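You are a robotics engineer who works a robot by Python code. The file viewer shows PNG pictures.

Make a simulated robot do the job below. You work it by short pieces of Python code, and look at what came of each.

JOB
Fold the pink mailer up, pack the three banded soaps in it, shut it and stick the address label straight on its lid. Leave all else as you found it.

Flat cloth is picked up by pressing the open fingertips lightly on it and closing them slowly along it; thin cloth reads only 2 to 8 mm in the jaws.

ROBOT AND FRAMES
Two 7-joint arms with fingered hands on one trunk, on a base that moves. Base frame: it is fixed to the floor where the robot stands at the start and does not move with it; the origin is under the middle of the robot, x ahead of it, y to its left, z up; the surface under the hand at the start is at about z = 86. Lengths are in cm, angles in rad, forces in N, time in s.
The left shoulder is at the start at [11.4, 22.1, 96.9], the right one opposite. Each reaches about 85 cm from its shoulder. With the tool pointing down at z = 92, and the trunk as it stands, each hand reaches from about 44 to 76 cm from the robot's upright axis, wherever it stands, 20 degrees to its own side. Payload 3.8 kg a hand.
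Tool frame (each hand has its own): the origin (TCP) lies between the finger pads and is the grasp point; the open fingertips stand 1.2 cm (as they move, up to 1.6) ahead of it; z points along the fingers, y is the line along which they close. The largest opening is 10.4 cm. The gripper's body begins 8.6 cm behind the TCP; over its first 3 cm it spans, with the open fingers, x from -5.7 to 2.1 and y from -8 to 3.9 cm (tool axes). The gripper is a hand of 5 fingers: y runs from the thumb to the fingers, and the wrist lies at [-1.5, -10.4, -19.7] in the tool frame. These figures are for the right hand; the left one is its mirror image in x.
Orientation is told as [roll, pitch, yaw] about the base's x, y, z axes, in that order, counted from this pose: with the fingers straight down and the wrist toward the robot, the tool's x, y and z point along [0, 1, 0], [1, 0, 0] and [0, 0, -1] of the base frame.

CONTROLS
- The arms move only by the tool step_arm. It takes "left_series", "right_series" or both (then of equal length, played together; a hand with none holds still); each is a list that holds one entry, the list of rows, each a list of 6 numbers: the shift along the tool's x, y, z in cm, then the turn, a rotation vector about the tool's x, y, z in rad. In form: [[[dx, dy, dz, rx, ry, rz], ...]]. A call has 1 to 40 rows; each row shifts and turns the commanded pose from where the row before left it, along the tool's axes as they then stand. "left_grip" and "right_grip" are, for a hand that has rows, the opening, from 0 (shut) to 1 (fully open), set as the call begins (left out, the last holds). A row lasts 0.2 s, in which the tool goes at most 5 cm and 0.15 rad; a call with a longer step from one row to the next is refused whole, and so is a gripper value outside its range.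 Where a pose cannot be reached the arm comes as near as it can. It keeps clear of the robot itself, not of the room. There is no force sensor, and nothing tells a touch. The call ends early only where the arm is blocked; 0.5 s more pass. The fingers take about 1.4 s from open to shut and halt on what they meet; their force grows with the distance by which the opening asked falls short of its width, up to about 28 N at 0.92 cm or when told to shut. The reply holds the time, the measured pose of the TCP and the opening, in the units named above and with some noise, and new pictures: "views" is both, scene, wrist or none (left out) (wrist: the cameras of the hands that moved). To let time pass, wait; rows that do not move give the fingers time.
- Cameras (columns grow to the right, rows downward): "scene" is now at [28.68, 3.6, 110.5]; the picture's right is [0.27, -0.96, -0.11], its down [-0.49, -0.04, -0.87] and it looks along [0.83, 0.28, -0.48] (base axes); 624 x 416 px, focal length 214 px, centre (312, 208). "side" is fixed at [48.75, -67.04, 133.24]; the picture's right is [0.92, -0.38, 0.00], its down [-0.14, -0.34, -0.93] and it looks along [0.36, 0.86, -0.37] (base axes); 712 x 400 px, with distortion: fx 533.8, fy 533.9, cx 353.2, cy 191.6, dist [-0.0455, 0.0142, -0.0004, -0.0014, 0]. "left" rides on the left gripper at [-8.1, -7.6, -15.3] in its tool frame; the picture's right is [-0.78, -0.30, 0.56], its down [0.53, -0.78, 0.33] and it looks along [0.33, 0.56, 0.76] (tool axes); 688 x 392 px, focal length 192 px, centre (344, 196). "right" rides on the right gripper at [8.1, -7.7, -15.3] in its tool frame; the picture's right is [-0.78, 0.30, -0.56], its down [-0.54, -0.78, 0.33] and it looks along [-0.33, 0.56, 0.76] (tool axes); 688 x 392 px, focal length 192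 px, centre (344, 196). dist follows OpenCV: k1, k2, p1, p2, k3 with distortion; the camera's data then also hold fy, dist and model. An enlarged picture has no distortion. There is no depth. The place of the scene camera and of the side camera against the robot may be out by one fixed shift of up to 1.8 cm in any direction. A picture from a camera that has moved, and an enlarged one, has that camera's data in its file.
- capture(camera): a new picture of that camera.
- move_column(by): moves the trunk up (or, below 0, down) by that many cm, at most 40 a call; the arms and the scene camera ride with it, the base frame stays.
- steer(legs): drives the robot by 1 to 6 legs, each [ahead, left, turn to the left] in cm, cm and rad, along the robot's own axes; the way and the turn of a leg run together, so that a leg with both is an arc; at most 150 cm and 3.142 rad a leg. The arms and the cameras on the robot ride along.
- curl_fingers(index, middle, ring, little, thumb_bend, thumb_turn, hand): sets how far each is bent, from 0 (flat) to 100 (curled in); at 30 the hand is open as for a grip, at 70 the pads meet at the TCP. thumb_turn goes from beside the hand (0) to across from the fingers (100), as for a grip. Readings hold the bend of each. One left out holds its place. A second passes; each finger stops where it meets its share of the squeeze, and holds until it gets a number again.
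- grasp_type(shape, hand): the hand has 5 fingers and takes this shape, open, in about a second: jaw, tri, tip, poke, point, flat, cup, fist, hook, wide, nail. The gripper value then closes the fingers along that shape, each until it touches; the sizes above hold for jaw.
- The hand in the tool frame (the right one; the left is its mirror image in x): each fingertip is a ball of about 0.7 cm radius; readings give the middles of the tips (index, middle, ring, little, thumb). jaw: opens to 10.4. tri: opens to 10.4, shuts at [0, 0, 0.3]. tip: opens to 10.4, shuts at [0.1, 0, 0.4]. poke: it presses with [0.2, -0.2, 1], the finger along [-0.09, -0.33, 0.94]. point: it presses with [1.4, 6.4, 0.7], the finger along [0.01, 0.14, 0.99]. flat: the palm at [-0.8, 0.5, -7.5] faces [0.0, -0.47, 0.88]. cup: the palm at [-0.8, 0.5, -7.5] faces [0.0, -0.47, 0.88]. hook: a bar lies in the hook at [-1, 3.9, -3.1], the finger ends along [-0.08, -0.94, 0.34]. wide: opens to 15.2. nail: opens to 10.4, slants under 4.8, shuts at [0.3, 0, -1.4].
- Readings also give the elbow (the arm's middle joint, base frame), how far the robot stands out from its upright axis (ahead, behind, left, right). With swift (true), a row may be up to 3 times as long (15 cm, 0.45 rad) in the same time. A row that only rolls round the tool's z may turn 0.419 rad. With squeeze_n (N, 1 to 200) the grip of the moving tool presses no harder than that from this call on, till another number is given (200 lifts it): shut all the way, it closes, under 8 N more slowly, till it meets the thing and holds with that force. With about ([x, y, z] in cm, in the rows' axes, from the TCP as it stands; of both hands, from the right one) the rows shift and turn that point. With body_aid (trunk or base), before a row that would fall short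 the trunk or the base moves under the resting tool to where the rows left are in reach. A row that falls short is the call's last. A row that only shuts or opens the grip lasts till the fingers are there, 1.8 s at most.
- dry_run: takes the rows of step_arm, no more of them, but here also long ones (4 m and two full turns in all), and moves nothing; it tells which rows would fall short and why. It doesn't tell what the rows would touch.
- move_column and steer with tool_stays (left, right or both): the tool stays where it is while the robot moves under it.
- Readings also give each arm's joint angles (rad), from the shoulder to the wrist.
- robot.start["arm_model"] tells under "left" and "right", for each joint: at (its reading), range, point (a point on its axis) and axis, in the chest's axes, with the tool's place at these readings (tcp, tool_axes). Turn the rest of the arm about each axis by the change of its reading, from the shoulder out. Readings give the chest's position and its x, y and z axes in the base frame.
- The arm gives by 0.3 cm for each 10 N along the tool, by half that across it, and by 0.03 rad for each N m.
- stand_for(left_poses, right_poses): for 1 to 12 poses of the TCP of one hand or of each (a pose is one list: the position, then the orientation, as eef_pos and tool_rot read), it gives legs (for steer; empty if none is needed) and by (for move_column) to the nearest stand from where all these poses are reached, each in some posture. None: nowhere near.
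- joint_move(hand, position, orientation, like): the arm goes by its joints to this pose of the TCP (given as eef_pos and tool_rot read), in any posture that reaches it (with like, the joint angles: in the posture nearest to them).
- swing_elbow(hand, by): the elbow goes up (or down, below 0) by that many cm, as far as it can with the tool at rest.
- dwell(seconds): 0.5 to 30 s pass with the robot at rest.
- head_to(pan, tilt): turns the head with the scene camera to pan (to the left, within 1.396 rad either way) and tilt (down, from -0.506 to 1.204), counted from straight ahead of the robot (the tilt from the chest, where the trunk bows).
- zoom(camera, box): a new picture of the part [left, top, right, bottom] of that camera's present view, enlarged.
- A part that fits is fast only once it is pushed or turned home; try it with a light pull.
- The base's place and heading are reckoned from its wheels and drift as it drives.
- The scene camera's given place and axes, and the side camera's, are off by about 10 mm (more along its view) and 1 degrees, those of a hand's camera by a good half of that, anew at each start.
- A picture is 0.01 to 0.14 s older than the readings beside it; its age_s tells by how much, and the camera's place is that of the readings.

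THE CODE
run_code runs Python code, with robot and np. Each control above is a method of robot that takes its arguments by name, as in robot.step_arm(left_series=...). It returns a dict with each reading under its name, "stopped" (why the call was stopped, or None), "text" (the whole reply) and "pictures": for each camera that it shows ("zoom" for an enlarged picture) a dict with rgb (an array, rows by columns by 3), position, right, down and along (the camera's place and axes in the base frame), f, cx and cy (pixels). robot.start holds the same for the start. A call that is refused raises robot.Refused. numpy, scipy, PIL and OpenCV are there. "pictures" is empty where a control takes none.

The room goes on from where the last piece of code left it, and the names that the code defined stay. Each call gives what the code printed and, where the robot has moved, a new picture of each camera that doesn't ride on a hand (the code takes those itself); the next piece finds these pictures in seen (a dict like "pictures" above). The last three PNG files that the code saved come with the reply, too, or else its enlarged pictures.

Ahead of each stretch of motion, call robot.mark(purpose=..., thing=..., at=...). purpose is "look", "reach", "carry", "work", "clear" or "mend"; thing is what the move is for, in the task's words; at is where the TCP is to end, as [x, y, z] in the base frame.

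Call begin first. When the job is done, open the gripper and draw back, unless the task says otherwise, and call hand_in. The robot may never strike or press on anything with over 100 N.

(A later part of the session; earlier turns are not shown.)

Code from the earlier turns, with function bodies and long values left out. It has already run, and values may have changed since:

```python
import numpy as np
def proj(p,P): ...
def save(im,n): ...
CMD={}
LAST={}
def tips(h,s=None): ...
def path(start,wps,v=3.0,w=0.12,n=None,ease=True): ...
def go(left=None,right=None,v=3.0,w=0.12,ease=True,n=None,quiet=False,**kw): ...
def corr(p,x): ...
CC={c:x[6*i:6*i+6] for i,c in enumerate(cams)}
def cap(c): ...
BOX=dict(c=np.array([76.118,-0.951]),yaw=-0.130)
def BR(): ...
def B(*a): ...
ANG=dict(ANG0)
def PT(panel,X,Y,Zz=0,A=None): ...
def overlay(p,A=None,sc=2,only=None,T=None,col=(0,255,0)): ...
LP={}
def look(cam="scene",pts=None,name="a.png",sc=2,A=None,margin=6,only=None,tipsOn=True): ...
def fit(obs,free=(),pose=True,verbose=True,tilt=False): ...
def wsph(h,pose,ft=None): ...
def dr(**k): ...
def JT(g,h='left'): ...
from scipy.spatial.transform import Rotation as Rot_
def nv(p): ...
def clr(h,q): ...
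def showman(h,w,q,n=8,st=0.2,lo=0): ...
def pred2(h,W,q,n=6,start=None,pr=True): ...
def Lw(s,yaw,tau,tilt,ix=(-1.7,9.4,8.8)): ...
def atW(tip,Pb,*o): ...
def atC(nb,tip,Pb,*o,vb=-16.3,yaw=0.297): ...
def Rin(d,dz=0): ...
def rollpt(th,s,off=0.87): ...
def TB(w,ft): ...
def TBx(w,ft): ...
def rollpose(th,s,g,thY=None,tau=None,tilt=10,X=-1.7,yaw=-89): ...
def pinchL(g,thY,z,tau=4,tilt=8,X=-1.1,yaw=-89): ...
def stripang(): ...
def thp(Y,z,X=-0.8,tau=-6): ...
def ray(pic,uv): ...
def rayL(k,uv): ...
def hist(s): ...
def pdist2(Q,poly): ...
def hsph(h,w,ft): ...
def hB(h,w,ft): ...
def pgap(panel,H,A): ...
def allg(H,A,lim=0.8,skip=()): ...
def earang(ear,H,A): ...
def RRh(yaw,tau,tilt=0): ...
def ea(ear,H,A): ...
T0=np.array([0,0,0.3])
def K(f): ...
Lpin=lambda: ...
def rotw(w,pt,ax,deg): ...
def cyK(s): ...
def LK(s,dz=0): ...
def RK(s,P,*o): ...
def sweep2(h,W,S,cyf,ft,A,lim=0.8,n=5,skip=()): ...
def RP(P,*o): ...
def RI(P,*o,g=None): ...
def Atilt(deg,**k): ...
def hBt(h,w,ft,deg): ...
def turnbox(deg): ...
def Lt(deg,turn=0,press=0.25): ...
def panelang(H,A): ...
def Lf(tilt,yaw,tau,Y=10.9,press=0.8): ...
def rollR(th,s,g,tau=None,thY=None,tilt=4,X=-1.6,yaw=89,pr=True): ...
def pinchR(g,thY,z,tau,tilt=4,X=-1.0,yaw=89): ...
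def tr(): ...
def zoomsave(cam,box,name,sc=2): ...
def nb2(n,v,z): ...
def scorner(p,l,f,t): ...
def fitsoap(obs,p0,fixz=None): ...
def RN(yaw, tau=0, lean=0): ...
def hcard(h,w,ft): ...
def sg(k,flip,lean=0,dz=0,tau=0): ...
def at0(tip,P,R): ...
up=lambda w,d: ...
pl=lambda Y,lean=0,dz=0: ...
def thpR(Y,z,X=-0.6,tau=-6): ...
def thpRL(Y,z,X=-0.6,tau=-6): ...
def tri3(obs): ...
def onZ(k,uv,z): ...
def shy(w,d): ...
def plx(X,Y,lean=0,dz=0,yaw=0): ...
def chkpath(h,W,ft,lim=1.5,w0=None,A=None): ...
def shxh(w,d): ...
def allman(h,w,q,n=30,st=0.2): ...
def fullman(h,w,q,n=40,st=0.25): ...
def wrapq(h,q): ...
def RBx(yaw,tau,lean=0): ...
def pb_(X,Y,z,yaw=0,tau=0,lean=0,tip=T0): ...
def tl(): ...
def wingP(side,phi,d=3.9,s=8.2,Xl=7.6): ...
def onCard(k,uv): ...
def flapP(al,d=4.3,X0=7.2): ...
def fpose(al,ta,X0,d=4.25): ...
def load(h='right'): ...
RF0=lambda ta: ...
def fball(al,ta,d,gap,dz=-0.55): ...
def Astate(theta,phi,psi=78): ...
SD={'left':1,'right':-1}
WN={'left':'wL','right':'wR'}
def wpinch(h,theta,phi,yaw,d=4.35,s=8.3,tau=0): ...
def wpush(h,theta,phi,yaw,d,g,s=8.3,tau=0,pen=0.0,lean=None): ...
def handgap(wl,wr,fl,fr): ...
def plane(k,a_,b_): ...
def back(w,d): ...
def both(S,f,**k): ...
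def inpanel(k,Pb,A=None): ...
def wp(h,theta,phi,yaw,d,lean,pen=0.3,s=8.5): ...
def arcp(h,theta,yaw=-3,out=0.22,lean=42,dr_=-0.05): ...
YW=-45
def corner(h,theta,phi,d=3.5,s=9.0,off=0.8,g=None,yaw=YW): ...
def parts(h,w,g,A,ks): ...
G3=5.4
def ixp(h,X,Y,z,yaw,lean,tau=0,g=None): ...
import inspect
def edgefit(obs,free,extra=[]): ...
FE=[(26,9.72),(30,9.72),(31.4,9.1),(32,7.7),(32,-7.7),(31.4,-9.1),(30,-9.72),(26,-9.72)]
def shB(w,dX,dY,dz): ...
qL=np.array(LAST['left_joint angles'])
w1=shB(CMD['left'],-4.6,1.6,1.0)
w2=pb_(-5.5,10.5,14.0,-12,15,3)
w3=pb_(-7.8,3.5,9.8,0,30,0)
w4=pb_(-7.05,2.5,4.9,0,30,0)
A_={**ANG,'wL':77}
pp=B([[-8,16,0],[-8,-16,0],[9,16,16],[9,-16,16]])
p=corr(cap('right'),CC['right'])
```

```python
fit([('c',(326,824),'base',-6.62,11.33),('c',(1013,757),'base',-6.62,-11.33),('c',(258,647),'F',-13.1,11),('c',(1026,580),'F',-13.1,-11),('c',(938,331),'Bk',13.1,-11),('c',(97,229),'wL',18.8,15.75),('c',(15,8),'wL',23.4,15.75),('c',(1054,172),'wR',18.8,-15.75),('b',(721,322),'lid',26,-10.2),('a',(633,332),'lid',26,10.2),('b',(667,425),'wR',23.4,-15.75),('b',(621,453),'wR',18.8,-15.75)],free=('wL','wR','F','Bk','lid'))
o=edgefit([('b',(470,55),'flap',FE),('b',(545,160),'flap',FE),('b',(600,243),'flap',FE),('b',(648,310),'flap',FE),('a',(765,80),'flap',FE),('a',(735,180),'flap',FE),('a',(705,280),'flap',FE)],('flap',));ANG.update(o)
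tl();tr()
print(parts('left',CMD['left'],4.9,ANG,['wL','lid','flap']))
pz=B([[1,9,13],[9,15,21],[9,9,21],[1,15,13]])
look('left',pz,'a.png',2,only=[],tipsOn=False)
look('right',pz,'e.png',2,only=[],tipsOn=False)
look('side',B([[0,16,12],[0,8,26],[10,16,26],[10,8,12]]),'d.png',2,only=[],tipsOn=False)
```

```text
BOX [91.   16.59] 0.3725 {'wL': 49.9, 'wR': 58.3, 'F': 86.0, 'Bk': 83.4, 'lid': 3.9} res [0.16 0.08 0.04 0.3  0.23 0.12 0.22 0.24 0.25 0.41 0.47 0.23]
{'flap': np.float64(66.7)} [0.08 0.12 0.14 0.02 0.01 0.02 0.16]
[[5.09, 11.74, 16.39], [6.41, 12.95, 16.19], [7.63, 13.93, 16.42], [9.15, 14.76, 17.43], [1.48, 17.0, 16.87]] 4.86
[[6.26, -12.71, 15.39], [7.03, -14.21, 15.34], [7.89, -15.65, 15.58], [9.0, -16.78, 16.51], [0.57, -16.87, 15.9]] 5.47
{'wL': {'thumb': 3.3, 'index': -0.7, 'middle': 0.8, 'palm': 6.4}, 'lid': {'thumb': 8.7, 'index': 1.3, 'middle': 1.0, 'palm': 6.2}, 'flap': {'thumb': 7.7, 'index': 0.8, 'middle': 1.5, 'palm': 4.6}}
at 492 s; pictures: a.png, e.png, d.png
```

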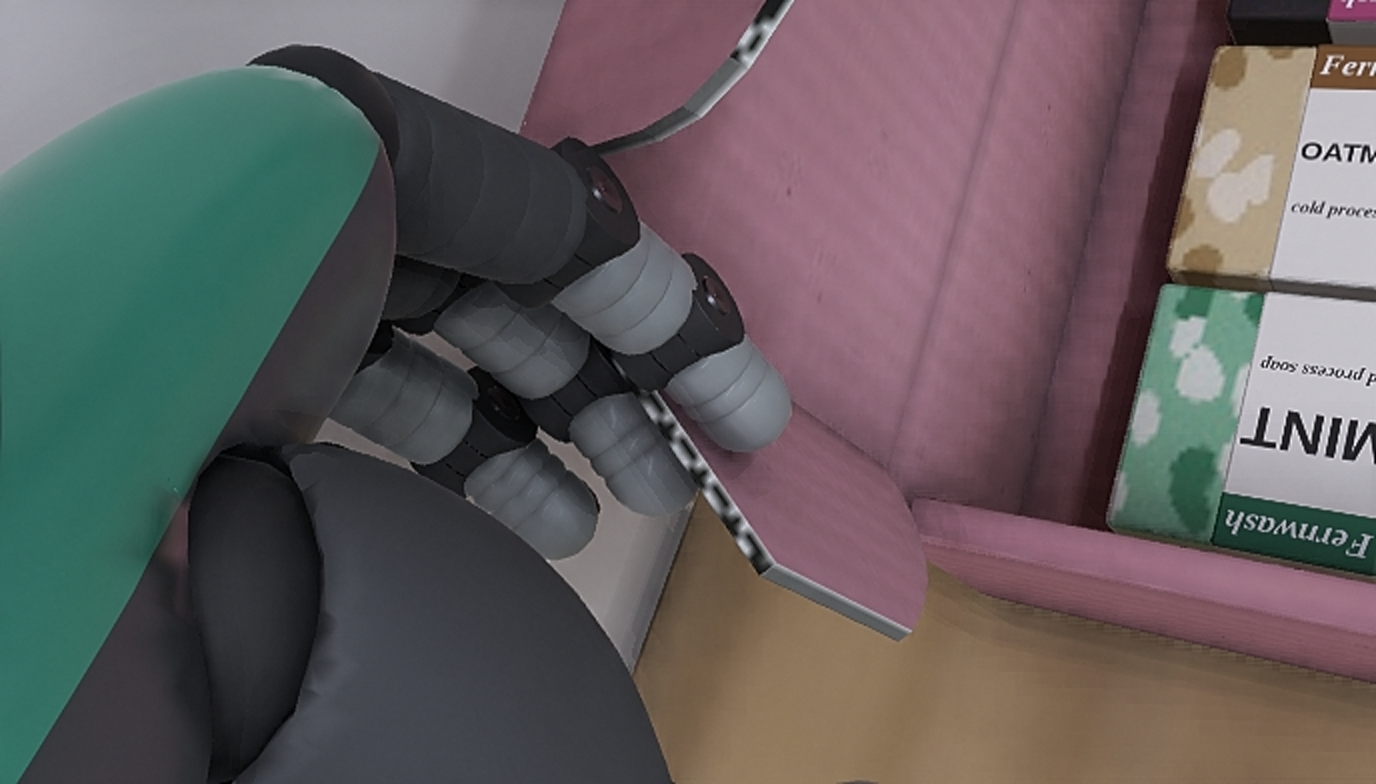

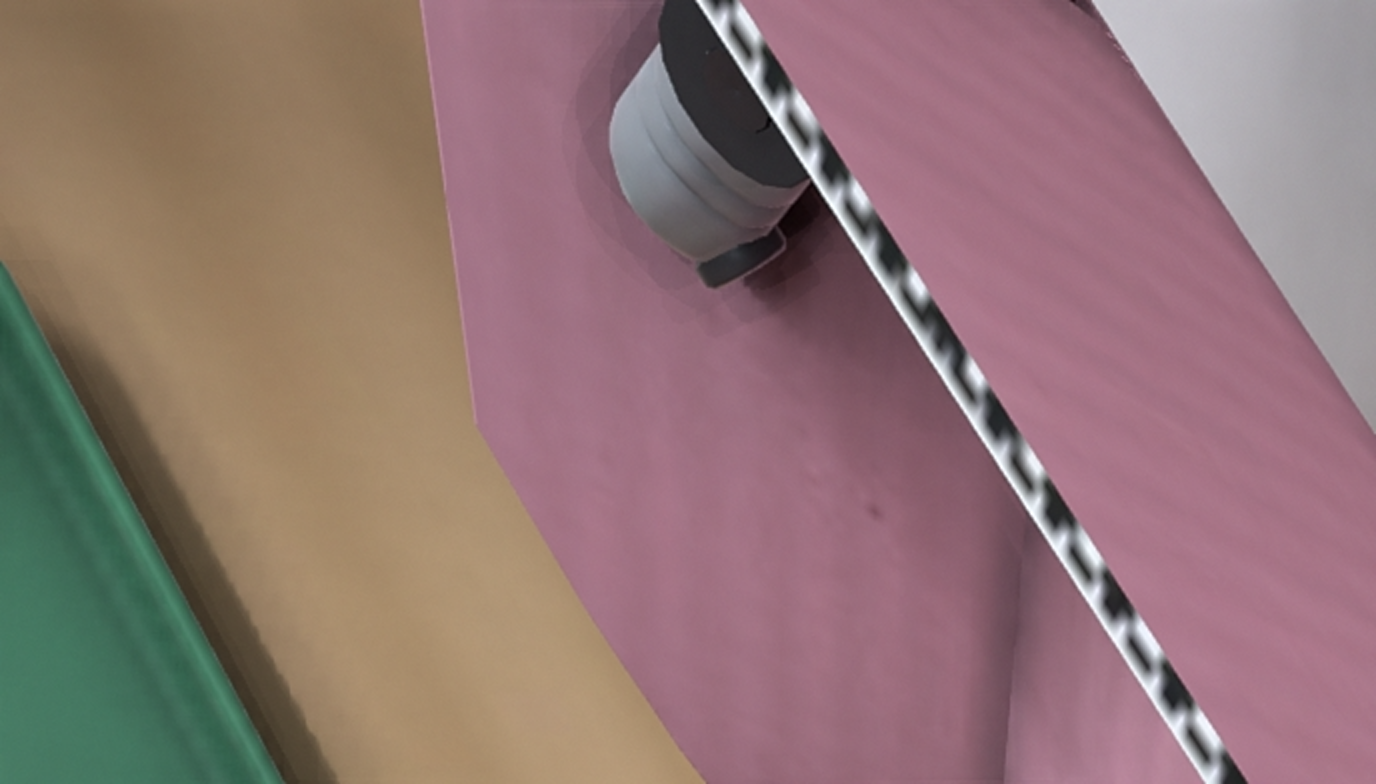

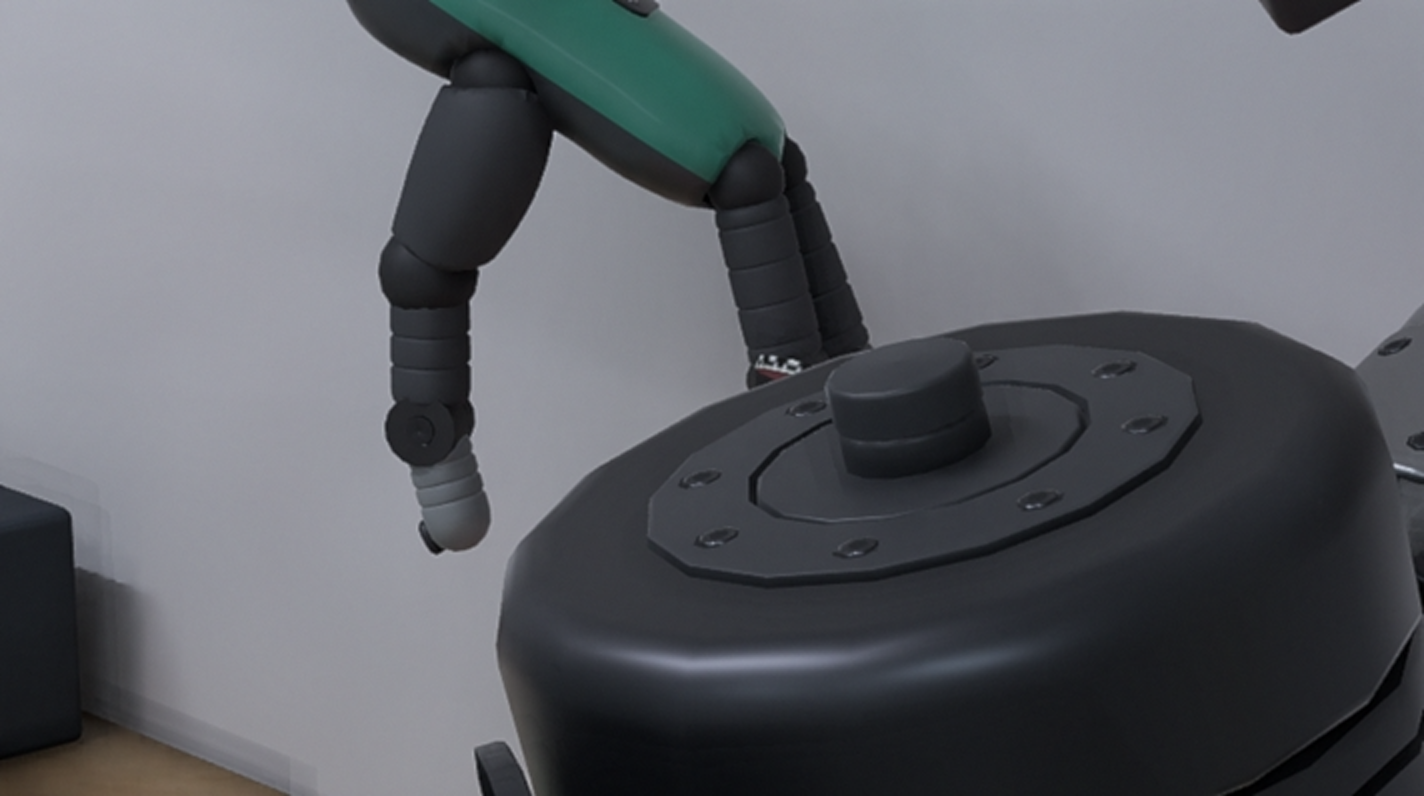

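```python
pp=B([[-8,16,0],[-8,-16,0],[9,16,16],[9,-16,16]])
look('scene',pp,'c.png',2,only=[],tipsOn=False)
p=corr(cap('left'),CC['left']); LP['a']=(p,2)
p=corr(cap('right'),CC['right']); LP['b']=(p,2)
look('side',B([[-8,-12,0],[8,-12,0],[8,-16,20],[-8,12,0]]),'d.png',2,only=['base','oR','wR'],tipsOn=False)
ob=[('a',(633,332),'lid',26,10.2),('b',(721,322),'lid',26,-10.2),('b',(667,425),'wR',23.4,-15.75),('b',(621,453),'wR',18.8,-15.75),('a',(817,50),'wR',23.4,-15.75),('a',(829,108),'wR',18.8,-15.75),('b',(236,213),'F',-13.1,11),('b',(431,536),'F',-13.1,-11),('a',(973,180),'F',-13.1,-11),('a',(932,467),'F',-13.1,11),('a',(692,443),'wL',23.4,15.75),('a',(731,459),'wL',18.8,15.75)]
print([(o_[0],np.round(proj(LP[o_[0]][0],B(PT(*o_[2:])))*2).tolist(),o_[1]) for o_ in ob])
```

```text
[('a', [630.0, 339.0], (633, 332)), ('b', [716.0, 323.0], (721, 322)), ('b', [658.0, 430.0], (667, 425)), ('b', [624.0, 451.0], (621, 453)), ('a', [814.0, 43.0], (817, 50)), ('a', [828.0, 107.0], (829, 108)), ('b', [228.0, 212.0], (236, 213)), ('b', [430.0, 533.0], (431, 536)), ('a', [974.0, 168.0], (973, 180)), ('a', [938.0, 457.0], (932, 467)), ('a', [701.0, 427.0], (692, 443)), ('a', [736.0, 447.0], (731, 459))]
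at 492 s; pictures: c.png, d.png
```

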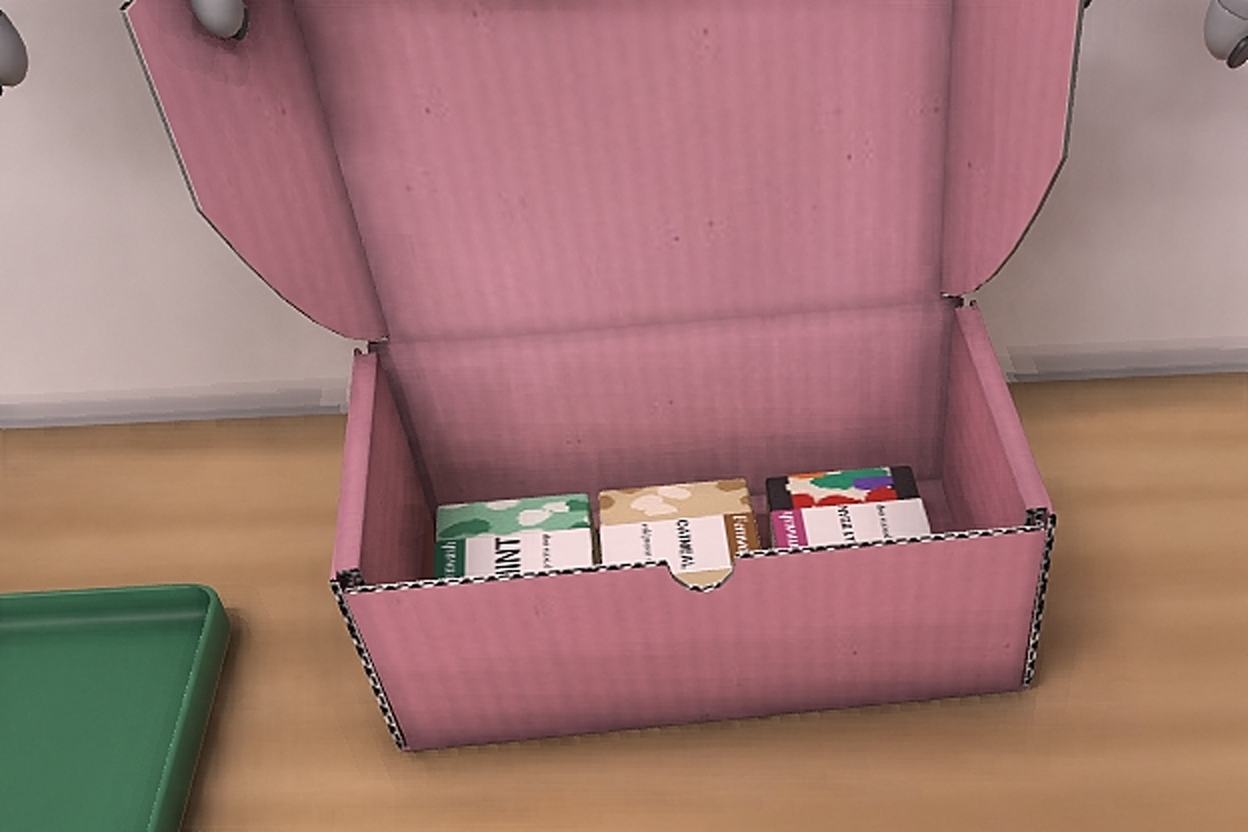

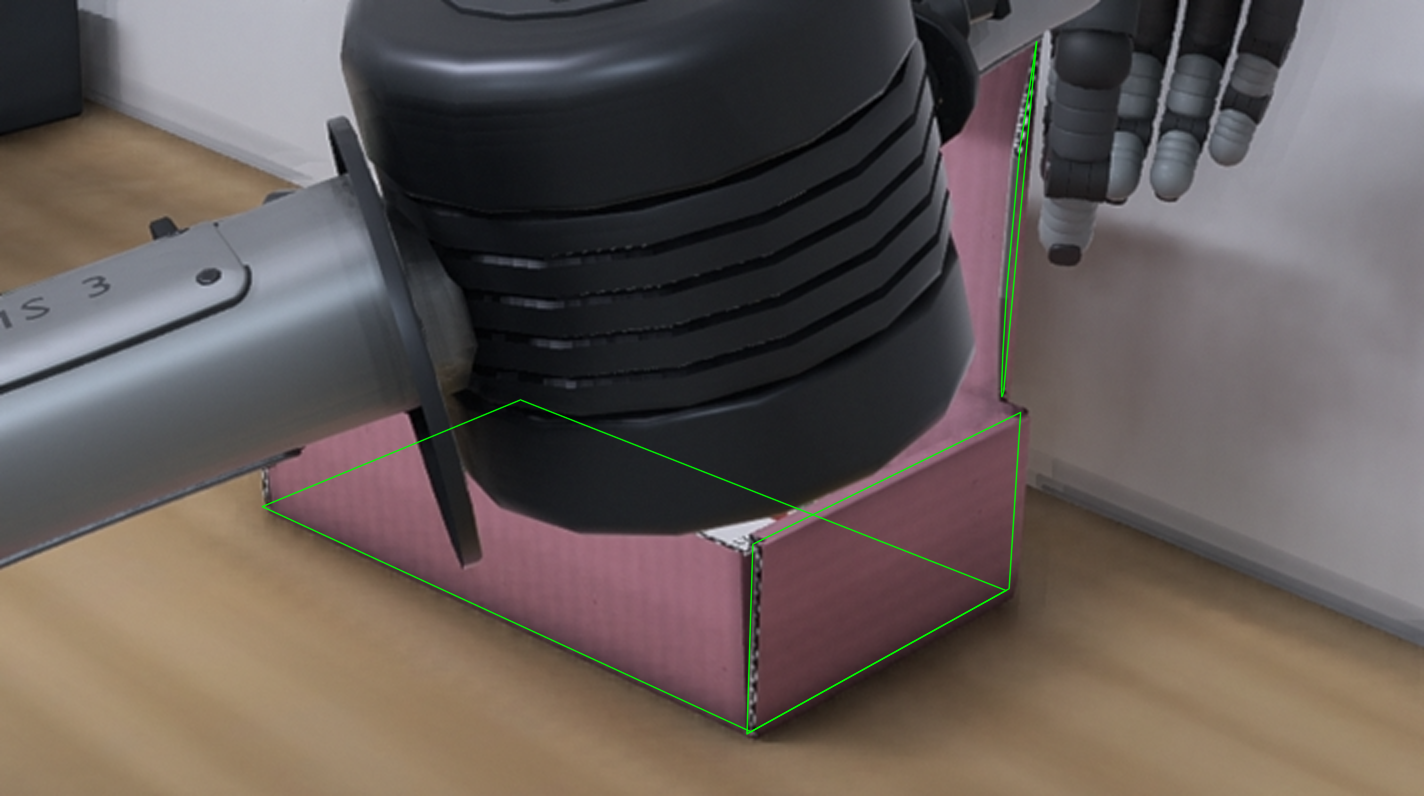

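```python
fit([('c',(404,750),'base',-6.62,11.33),('c',(1029,686),'base',-6.62,-11.33),('c',(343,589),'F',-13.1,11),('c',(1040,527),'F',-13.1,-11),('c',(963,302),'Bk',13.1,-11),('c',(375,343),'Bk',13.1,11),('c',(198,209),'wL',18.8,15.75),('c',(124,7),'wL',23.4,15.75),('c',(1067,157),'wR',18.8,-15.75),('b',(721,322),'lid',26,-10.2),('a',(633,332),'lid',26,10.2)],free=('wL','wR','F','Bk','lid'))
w1=shB(CMD['left'],0.2,0,3.8)
robot.mark(purpose='mend',thing='left wing of the pink mailer, caught between the fingers',at=list(map(float,w1[0])))
go(left=[w1],v=1.3,quiet=True)
tl();tr()
look('scene',pp,'c.png',2,only=['lid','flap','wL','wR','base','F'])
p=corr(cap('left'),CC['left']); LP['a']=(p,2); save(overlay(p,None,2,['lid','flap','wL','wR'],T=tips('left')),'a.png')
p=corr(cap('right'),CC['right']); LP['b']=(p,2); save(overlay(p,None,2,['lid','flap','wL','wR'],T=tips('right')),'b.png')
```

```text
BOX [91.09 16.59] 0.366 {'wL': 49.4, 'wR': 61.3, 'F': 85.4, 'Bk': 84.3, 'lid': 3.6} res [0.11 0.11 0.04 0.34 0.25 0.27 0.13 0.17 0.06 0.38 0.3 ]
[[5.02, 11.83, 20.13], [6.42, 12.99, 19.93], [7.64, 13.97, 20.17], [9.15, 14.81, 21.17], [1.48, 17.01, 20.61]] 4.78
[[6.09, -12.74, 15.43], [7.01, -14.15, 15.35], [7.87, -15.59, 15.59], [8.99, -16.71, 16.52], [0.56, -16.86, 15.91]] 5.43
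at 493 s; pictures: scene, side, c.png, a.png, b.png
```

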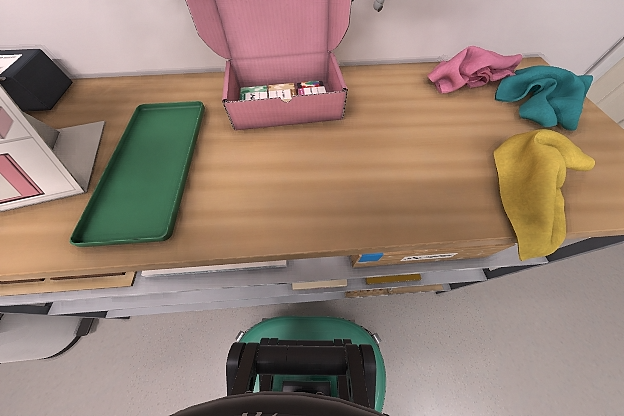

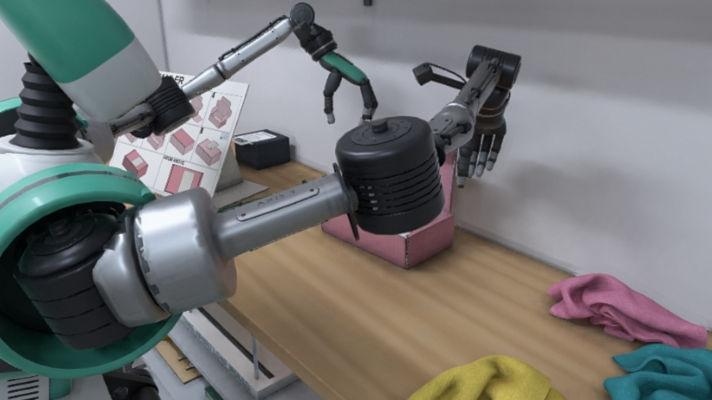

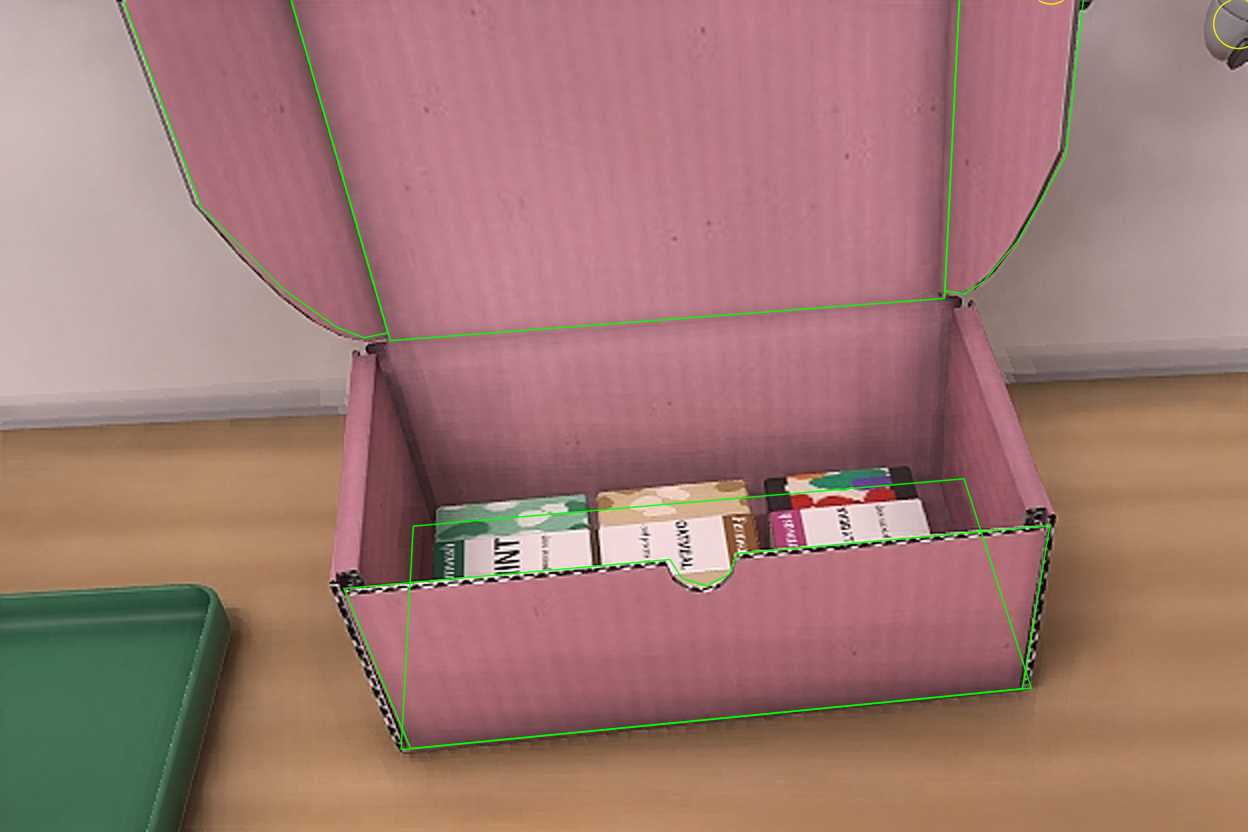

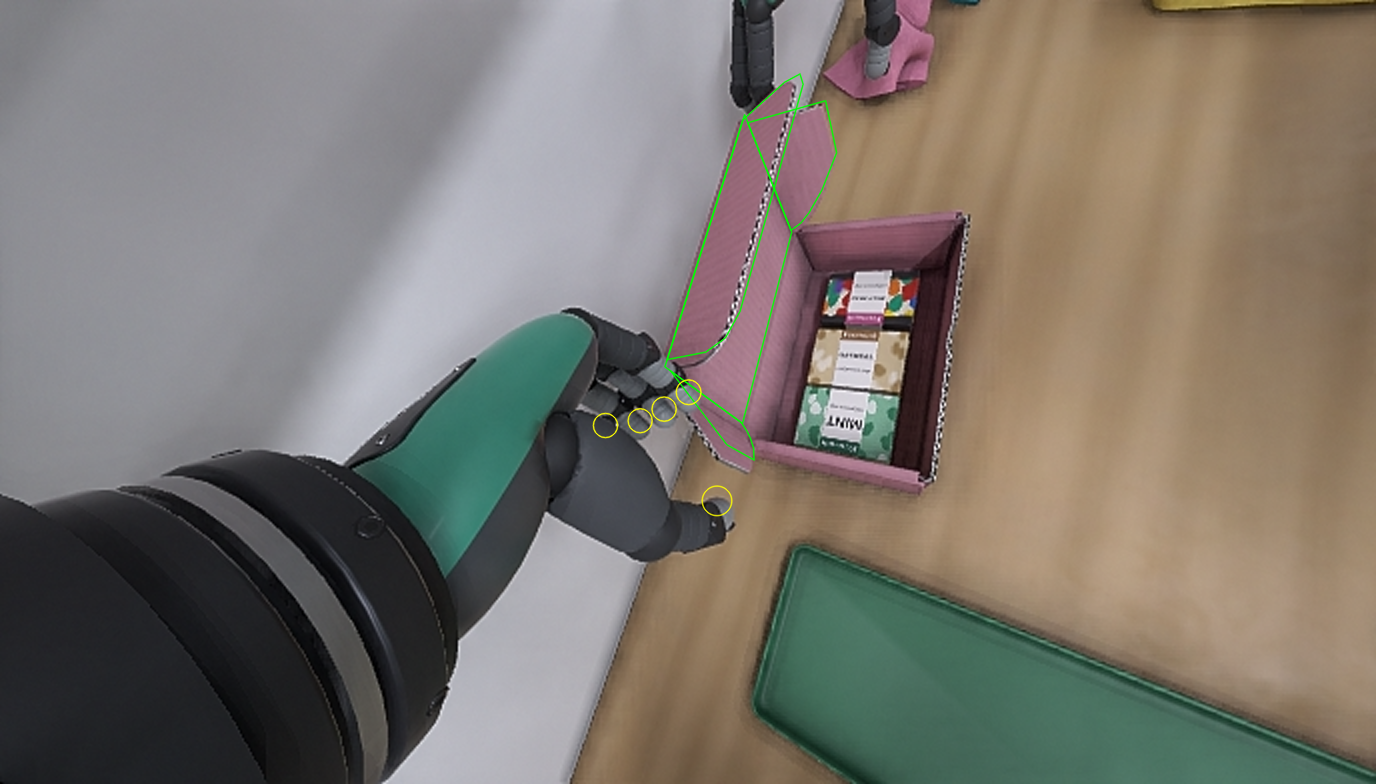

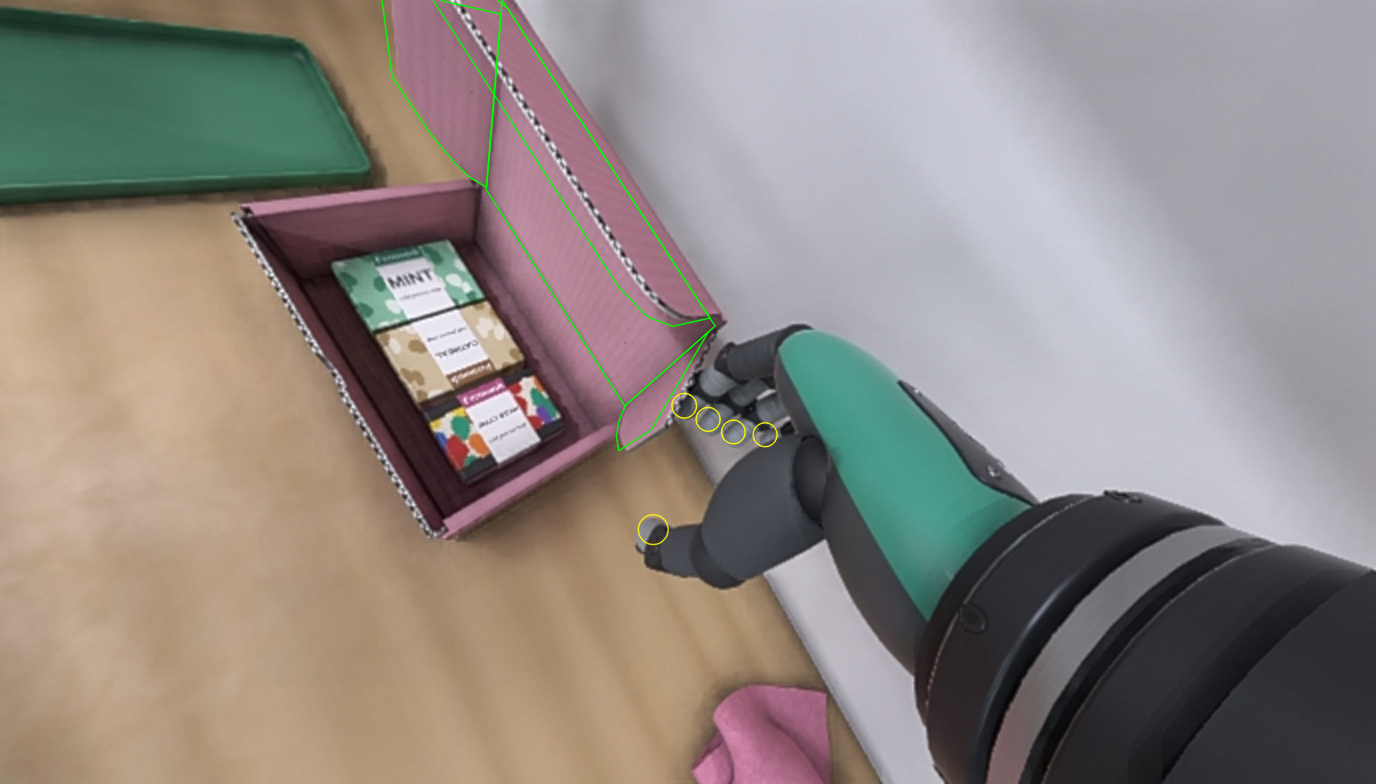

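```python
fit([('c',(404,750),'base',-6.62,11.33),('c',(1029,686),'base',-6.62,-11.33),('c',(343,589),'F',-13.1,11),('c',(1040,527),'F',-13.1,-11),('c',(963,302),'Bk',13.1,-11),('c',(375,343),'Bk',13.1,11),('c',(194,203),'wL',18.8,15.75),('c',(1062,155),'wR',18.8,-15.75),('b',(725,320),'lid',26,-10.2),('a',(668,366),'lid',26,10.2),('a',(745,116),'lid',26,-10.2),('b',(671,422),'wR',23.4,-15.75),('a',(718,462),'wL',23.4,15.75),('a',(823,101),'wR',23.4,-15.75)],free=('wL','wR','F','Bk','lid'))
o=edgefit([('b',(484,45),'flap',FE),('b',(560,160),'flap',FE),('b',(615,243),'flap',FE),('a',(785,130),'flap',FE),('a',(757,240),'flap',FE),('a',(735,310),'flap',FE)],('flap',));ANG.update(o)
th0=180-ANG['Bk']-ANG['lid'];print('theta',th0)
qL=np.array(LAST['left_joint angles']);qR=np.array(LAST['right_joint angles'])
cL=corner('left',th0,93);cR=corner('right',th0,93)
WL=[shB(cL,0.9,4.5,4.6),shB(cL,0.9,4.5,0),shB(cL,0.5,2,0),cL]
WR=[shB(cR,0.7,-6.6,0),shB(cR,0.9,-4.5,0),shB(cR,0.5,-2,0),cR]
chkpath('left',WL[:2],JT(5.4/10.4),2.5);chkpath('right',WR[:2],JT(5.4/10.4,'right'),2.5)
print(parts('left',cL,5.4,Astate(th0,93,ANG['flap']),['wL','lid','flap']))
TH=[80,65,50,35]
pred2('left',WL+[corner('left',t,93) for t in TH],qL);pred2('right',WR+[corner('right',t,93) for t in TH],qR)
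for t in [th0]+TH: print(round(t),handgap(corner('left',t,93),corner('right',t,93),JT(.52),JT(.52,'right')),allg(hB('left',corner('left',t,93),JT(.52)),Astate(t,93,62),2))
```

```text
BOX [91.05 16.59] 0.3764 {'wL': 41.3, 'wR': 57.7, 'F': 85.8, 'Bk': 82.0, 'lid': 6.4} res [0.1  0.1  0.07 0.35 0.34 0.37 0.33 0.25 0.49 0.26 0.27 0.68 0.56 0.23]
{'flap': np.float64(61.6)} [0.23 0.23 0.24 0.25 0.33 0.18]
theta 91.60129175607732
{'lid': (0.2, 'index'), 'flap': (0.5, 'index'), 'wL': (0.7, 'index')}
{'lid': (0.9, 'index'), 'flap': (1.0, 'index'), 'wL': (0.5, 'thumb')}
{'lid': (1.1, 'index'), 'flap': (1.5, 'index'), 'wR': (1.1, 'index')}
{'lid': (1.0, 'index'), 'flap': (1.1, 'index'), 'wR': (1.0, 'index')}
{'wL': {'thumb': -0.0, 'index': 4.0, 'middle': 3.3, 'palm': 4.5}, 'lid': {'thumb': 2.8, 'index': 0.1, 'middle': 1.3, 'palm': 3.7}, 'flap': {'thumb': 0.5, 'index': 0.3, 'middle': 2.3, 'palm': 2.7}}
0 el [ 65.3  21.6 111.7] wr [ 92.1   9.9 126.7] [ 1.82  0.54 -1.03  1.02  1.42 -1.46 -0.17] clr [9.  9.  6.2 8. ] 
1 el [ 64.8  23.  109.2] wr [ 92.1   9.9 122. ] [ 1.73  0.59 -1.04  1.12  1.41 -1.38 -0.15] clr [9.  9.  5.5 8. ] 
2 el [ 65.3  21.9 109.3] wr [ 91.9   7.3 122. ] [ 1.73  0.55 -1.05  1.13  1.39 -1.37 -0.1 ] clr [9.  9.  5.6 8. ] 
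3 el [ 65.6  21.1 109.3] wr [ 91.6   5.3 122. ] [ 1.74  0.52 -1.06  1.14  1.38 -1.37 -0.06] clr [9.  9.  6.5 8.2] 
4 el [ 63.5  25.5 107.5] wr [ 85.8   4.9 120.1] [ 1.66  0.69 -1.07  1.5   1.24 -1.23  0.08] clr [9.  9.  6.6 9. ] 
5 el [ 60.6  29.5 105.6] wr [ 79.2   4.4 116. ] [ 1.55  0.85 -1.1   1.84  0.96 -1.05  0.26] clr [9.  9.  6.8 9. ] 
6 el [ 57.9  32.  103.4] wr [ 73.9   4.1 110.3] [ 1.41  0.96 -1.12  2.08  0.53 -0.93  0.47] clr [9. 9. 8. 9.] 
7 el [ 55.4  33.1 100.3] wr [ 70.2   3.8 103.4] [ 1.2   1.01 -1.13  2.2  -0.02 -0.85  0.69] clr [7.8 8.3 9.  9. ] 
0 el [ 62.9 -33.6 115.2] wr [ 95.1 -34.7 122. ] [ 1.99  0.04 -1.55  0.18  2.04 -1.35 -0.8 ] clr [9.  9.  9.  5.3] ERR0.003
1 el [ 62.9 -31.  115.2] wr [ 95.1 -32.6 122. ] [ 1.99 -0.05 -1.54  0.08  2.04 -1.36 -0.81] clr [9.  9.  9.  5.3] ERR0.003
2 el [ 62.5 -27.9 115.2] wr [ 94.6 -30.1 122. ] [ 1.99 -0.16 -1.54 -0.05  2.04 -1.37 -0.83] clr [9.  9.  9.  5.3] 
3 el [ 61.9 -25.3 115.1] wr [ 94.  -28.2 122. ] [ 2.   -0.25 -1.54 -0.16  2.04 -1.38 -0.84] clr [9.  9.  9.  5.9] 
4 el [ 58.1 -16.7 114.5] wr [ 88.3 -28.6 120.1] [ 2.01 -0.57 -1.5  -0.77  2.13 -1.33 -1.21] clr [9.  9.  9.  7.3] 
5 el [ 53.9 -11.5 113.3] wr [ 81.6 -29.1 116. ] [ 2.   -0.8  -1.45 -1.19  2.35 -1.22 -1.57] clr [9. 9. 9. 9.] 
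6 el [ 50.7  -8.8 111.7] wr [ 76.3 -29.4 110.3] [ 1.93 -0.95 -1.4  -1.46  2.69 -1.14 -1.95] clr [9. 9. 9. 9.] 
7 el [ 49.1  -7.6 110. ] wr [ 72.6 -29.7 103.4] [ 1.8  -1.03 -1.35 -1.6   3.1  -1.16 -2.37] clr [9. 9. 9. 9.] 
92 (7.8, 'index') {'lid': (0.2, 'index'), 'flap': (0.3, 'index'), 'wL': (0.0, 'thumb')}
80 (7.8, 'index') {'lid': (0.2, 'index'), 'flap': (0.3, 'index'), 'wL': (0.0, 'thumb')}
65 (7.8, 'index') {'lid': (0.2, 'index'), 'flap': (0.3, 'index'), 'wL': (0.0, 'thumb')}
50 (7.8, 'index') {'lid': (0.2, 'index'), 'flap': (0.3, 'index'), 'wL': (0.0, 'thumb')}
35 (7.8, 'index') {'lid': (0.2, 'index'), 'flap': (0.3, 'index'), 'eFL': (1.7, 'thumb'), 'oL': (1.4, 'thumb'), 'sL': (1.4, 'thumb'), 'iL': (1.4, 'thumb'), 'wL': (0.0, 'thumb')}
at 493 s; pictures: none, as the robot has not moved
```

```python
BOX['c']=np.array([91.08,16.59]);BOX['yaw']=0.370;ANG.update(Bk=84.3,lid=2.7,wL=45,wR=59,flap=62,F=85.5)
def corner2(h,theta,phi,d=3.5,dl=0,s=9.0,off=0.8,g=5.4,yaw=-45):
    sd=SD[h]
    P_=PT(WN[h],13.1+s,sd*(10.2+d),-off,Astate(theta,phi))
    R_=Rot_.from_rotvec(-BR()[:,1]*np.radians(90-theta+dl)).as_matrix()@RBx(sd*yaw,0,0)
    return at0(JT(g/10.4,h)[4],B(P_),R_)
th0=93
cL=corner2('left',th0,93);cR=corner2('right',th0,93,2.8,11)
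print(parts('right',cR,5.4,Astate(th0,93,ANG['flap']),['wR','lid','flap']))
WL=[shB(cL,-0.5,6.0,5.0),shB(cL,1.3,5.6,4.2),shB(cL,1.1,5.0,0),shB(cL,0.6,2,0),cL]
WR=[shB(cR,-0.8,-7.2,0),shB(cR,0.6,-6.4,0),shB(cR,0.8,-4.5,0),shB(cR,0.5,-2,0),cR]
chkpath('left',WL[:3],JT(5.4/10.4),2.5);chkpath('right',WR[:3],JT(5.4/10.4,'right'),2.5)
TH=[(80,3.0,8),(65,3.3,3),(50,3.5,0),(35,3.5,0)]
pred2('right',WR+[corner2('right',t,93,d_,dl) for t,d_,dl in TH],qR)
for t,d_,dl in TH: print(t,parts('right',corner2('right',t,93,d_,dl),5.4,Astate(t,93,62),['lid','flap']))
dr(left=WL,right=WR)
```

```text
{'wR': {'thumb': 0.0, 'index': 4.1, 'middle': 3.6, 'palm': 5.1}, 'lid': {'thumb': 2.1, 'index': 0.3, 'middle': 2.0, 'palm': 4.3}, 'flap': {'thumb': 0.6, 'index': 0.3, 'middle': 2.2, 'palm': 2.5}}
{'lid': (0.9, 'index'), 'flap': (1.2, 'index'), 'wL': (1.3, 'index')}
{'lid': (0.8, 'index'), 'flap': (1.2, 'index'), 'wL': (1.2, 'index')}
{'lid': (1.3, 'index'), 'flap': (1.4, 'index'), 'wL': (1.3, 'index')}
{'lid': (1.0, 'index'), 'flap': (1.5, 'index'), 'wR': (1.1, 'index')}
{'lid': (1.0, 'index'), 'flap': (1.4, 'index'), 'wR': (1.1, 'index')}
{'lid': (1.0, 'index'), 'flap': (1.1, 'index'), 'wR': (1.1, 'index')}
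0 el [ 60.1 -45.4 115. ] wr [ 90.9 -35.6 121.3] [ 2.    0.46 -1.58  0.93  1.94 -1.05 -0.53] clr [9.  9.  9.  8.8] 
1 el [ 61.1 -43.2 114.9] wr [ 92.3 -34.7 121.3] [ 1.99  0.38 -1.57  0.81  1.96 -1.06 -0.58] clr [9.  9.  9.  7.4] 
2 el [ 61.4 -42.2 115. ] wr [ 92.4 -32.8 121.3] [ 1.99  0.34 -1.58  0.8   1.95 -1.05 -0.55] clr [9.  9.  9.  7.4] 
3 el [ 61.6 -41.7 115.3] wr [ 91.9 -30.4 121.3] [ 2.    0.32 -1.59  0.84  1.93 -1.03 -0.48] clr [9.  9.  9.  7.4] 
4 el [ 61.6 -41.4 115.5] wr [ 91.3 -28.4 121.3] [ 2.01  0.31 -1.61  0.89  1.91 -1.01 -0.42] clr [9.  9.  9.  7.9] 
5 el [ 58.9 -47.4 115.8] wr [ 85.8 -28.7 119. ] [ 2.05  0.53 -1.68  1.32  1.73 -0.76 -0.21] clr [9. 9. 9. 9.] 
6 el [ 56.2 -51.2 115.7] wr [ 80.6 -29.1 115.5] [ 2.08  0.69 -1.78  1.63  1.4  -0.55  0.08] clr [9. 9. 9. 9.] 
7 el [ 54.3 -54.1 112.3] wr [ 76.  -29.4 110.3] [ 1.95  0.82 -1.73  1.86  0.74 -0.48  0.51] clr [9. 9. 9. 9.] 
8 el [ 52.2 -55.7 104.9] wr [ 72.3 -29.6 103.5] [ 1.56  0.91 -1.49  2.    0.02 -0.5   0.81] clr [9. 9. 9. 9.] 
80 {'lid': {'thumb': 2.3, 'index': 0.3, 'middle': 1.8, 'palm': 4.1}, 'flap': {'thumb': 0.6, 'index': 0.3, 'middle': 2.2, 'palm': 2.6}}
65 {'lid': {'thumb': 2.6, 'index': 0.3, 'middle': 1.5, 'palm': 3.8}, 'flap': {'thumb': 0.5, 'index': 0.4, 'middle': 2.3, 'palm': 2.7}}
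50 {'lid': {'thumb': 2.8, 'index': 0.1, 'middle': 1.3, 'palm': 3.7}, 'flap': {'thumb': 0.5, 'index': 0.3, 'middle': 2.3, 'palm': 2.7}}
35 {'lid': {'thumb': 2.8, 'index': 0.1, 'middle': 1.3, 'palm': 3.7}, 'flap': {'thumb': 0.5, 'index': 0.3, 'middle': 2.3, 'palm': 2.7}}
every row is in reach
left fingertips at the last pose, as now bent (base frame): [[96.6, 24.4, 101.6], [97.3, 25.9, 101.5], [98.0, 27.4, 101.9], [99.0, 28.7, 103.1], [91.2, 27.6, 102.0]]
right fingertips at the last pose, as now bent (base frame): [[101.1, 15.5, 102.5], [102.6, 14.9, 102.6], [104.1, 14.2, 103.2], [105.4, 13.9, 104.6], [99.1, 8.9, 102.0]]
['every row is in reach']
at 493 s; pictures: scene, side
```

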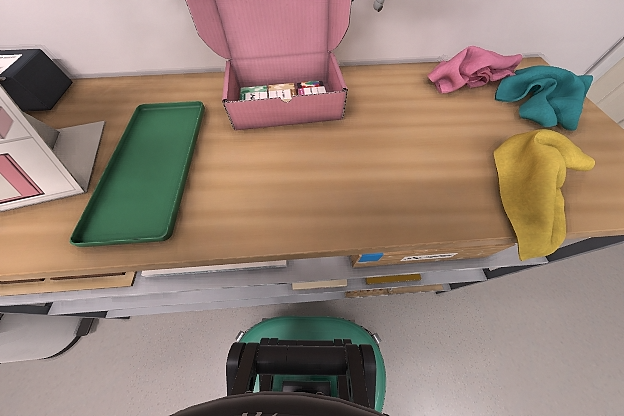

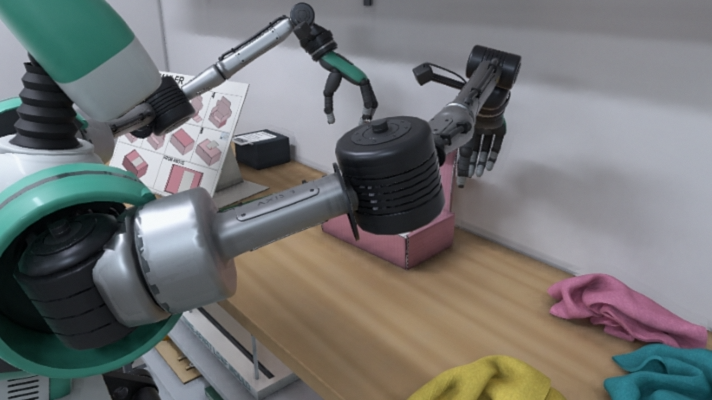

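```python
def wallgap(h,w,g):
    C,Rr,N=wsph(h,w,JT(g/10.4,h));return round(float((107.2-C[:,:2]@np.array([0.954,0.30])-Rr).min()),1)
print([wallgap('right',w,5.4) for w in WR],[wallgap('left',w,5.4) for w in WL])
robot.mark(purpose='reach',thing='lid and wings of the pink mailer',at=list(map(float,cL[0])))
go(left=WL[:3],right=WR[:3],v=2.0,quiet=True,left_grip=5.4/10.4)
tl();tr()
def three(only=['lid','flap','wL','wR','base','F'],A=None):
    look('scene',B([[-9,16,0],[-9,-16,0],[9,16,16],[9,-16,16]]),'c.png',2,only=only,A=A)
    for h,L in(('left','a'),('right','b')):
        p=corr(cap(h),CC[h]); LP[L]=(p,2); save(overlay(p,A,2,[k for k in only if k not in('base',)],T=tips(h)),L+'.png')
three()
```

```text
[1.9, 0.6, 0.5, 0.9, 1.6] [3.2, 1.4, 1.6, 1.9, 2.3]
[[9.5, 9.97, 15.24], [10.71, 11.17, 15.2], [11.99, 12.34, 15.56], [13.28, 13.17, 16.77], [5.16, 15.43, 15.65]] 5.29
[[9.91, -9.36, 15.96], [11.15, -10.48, 16.24], [12.26, -11.62, 16.82], [13.36, -12.35, 18.1], [5.66, -14.81, 15.62]] 5.43
at 495 s; pictures: scene, side, c.png, a.png, b.png
```

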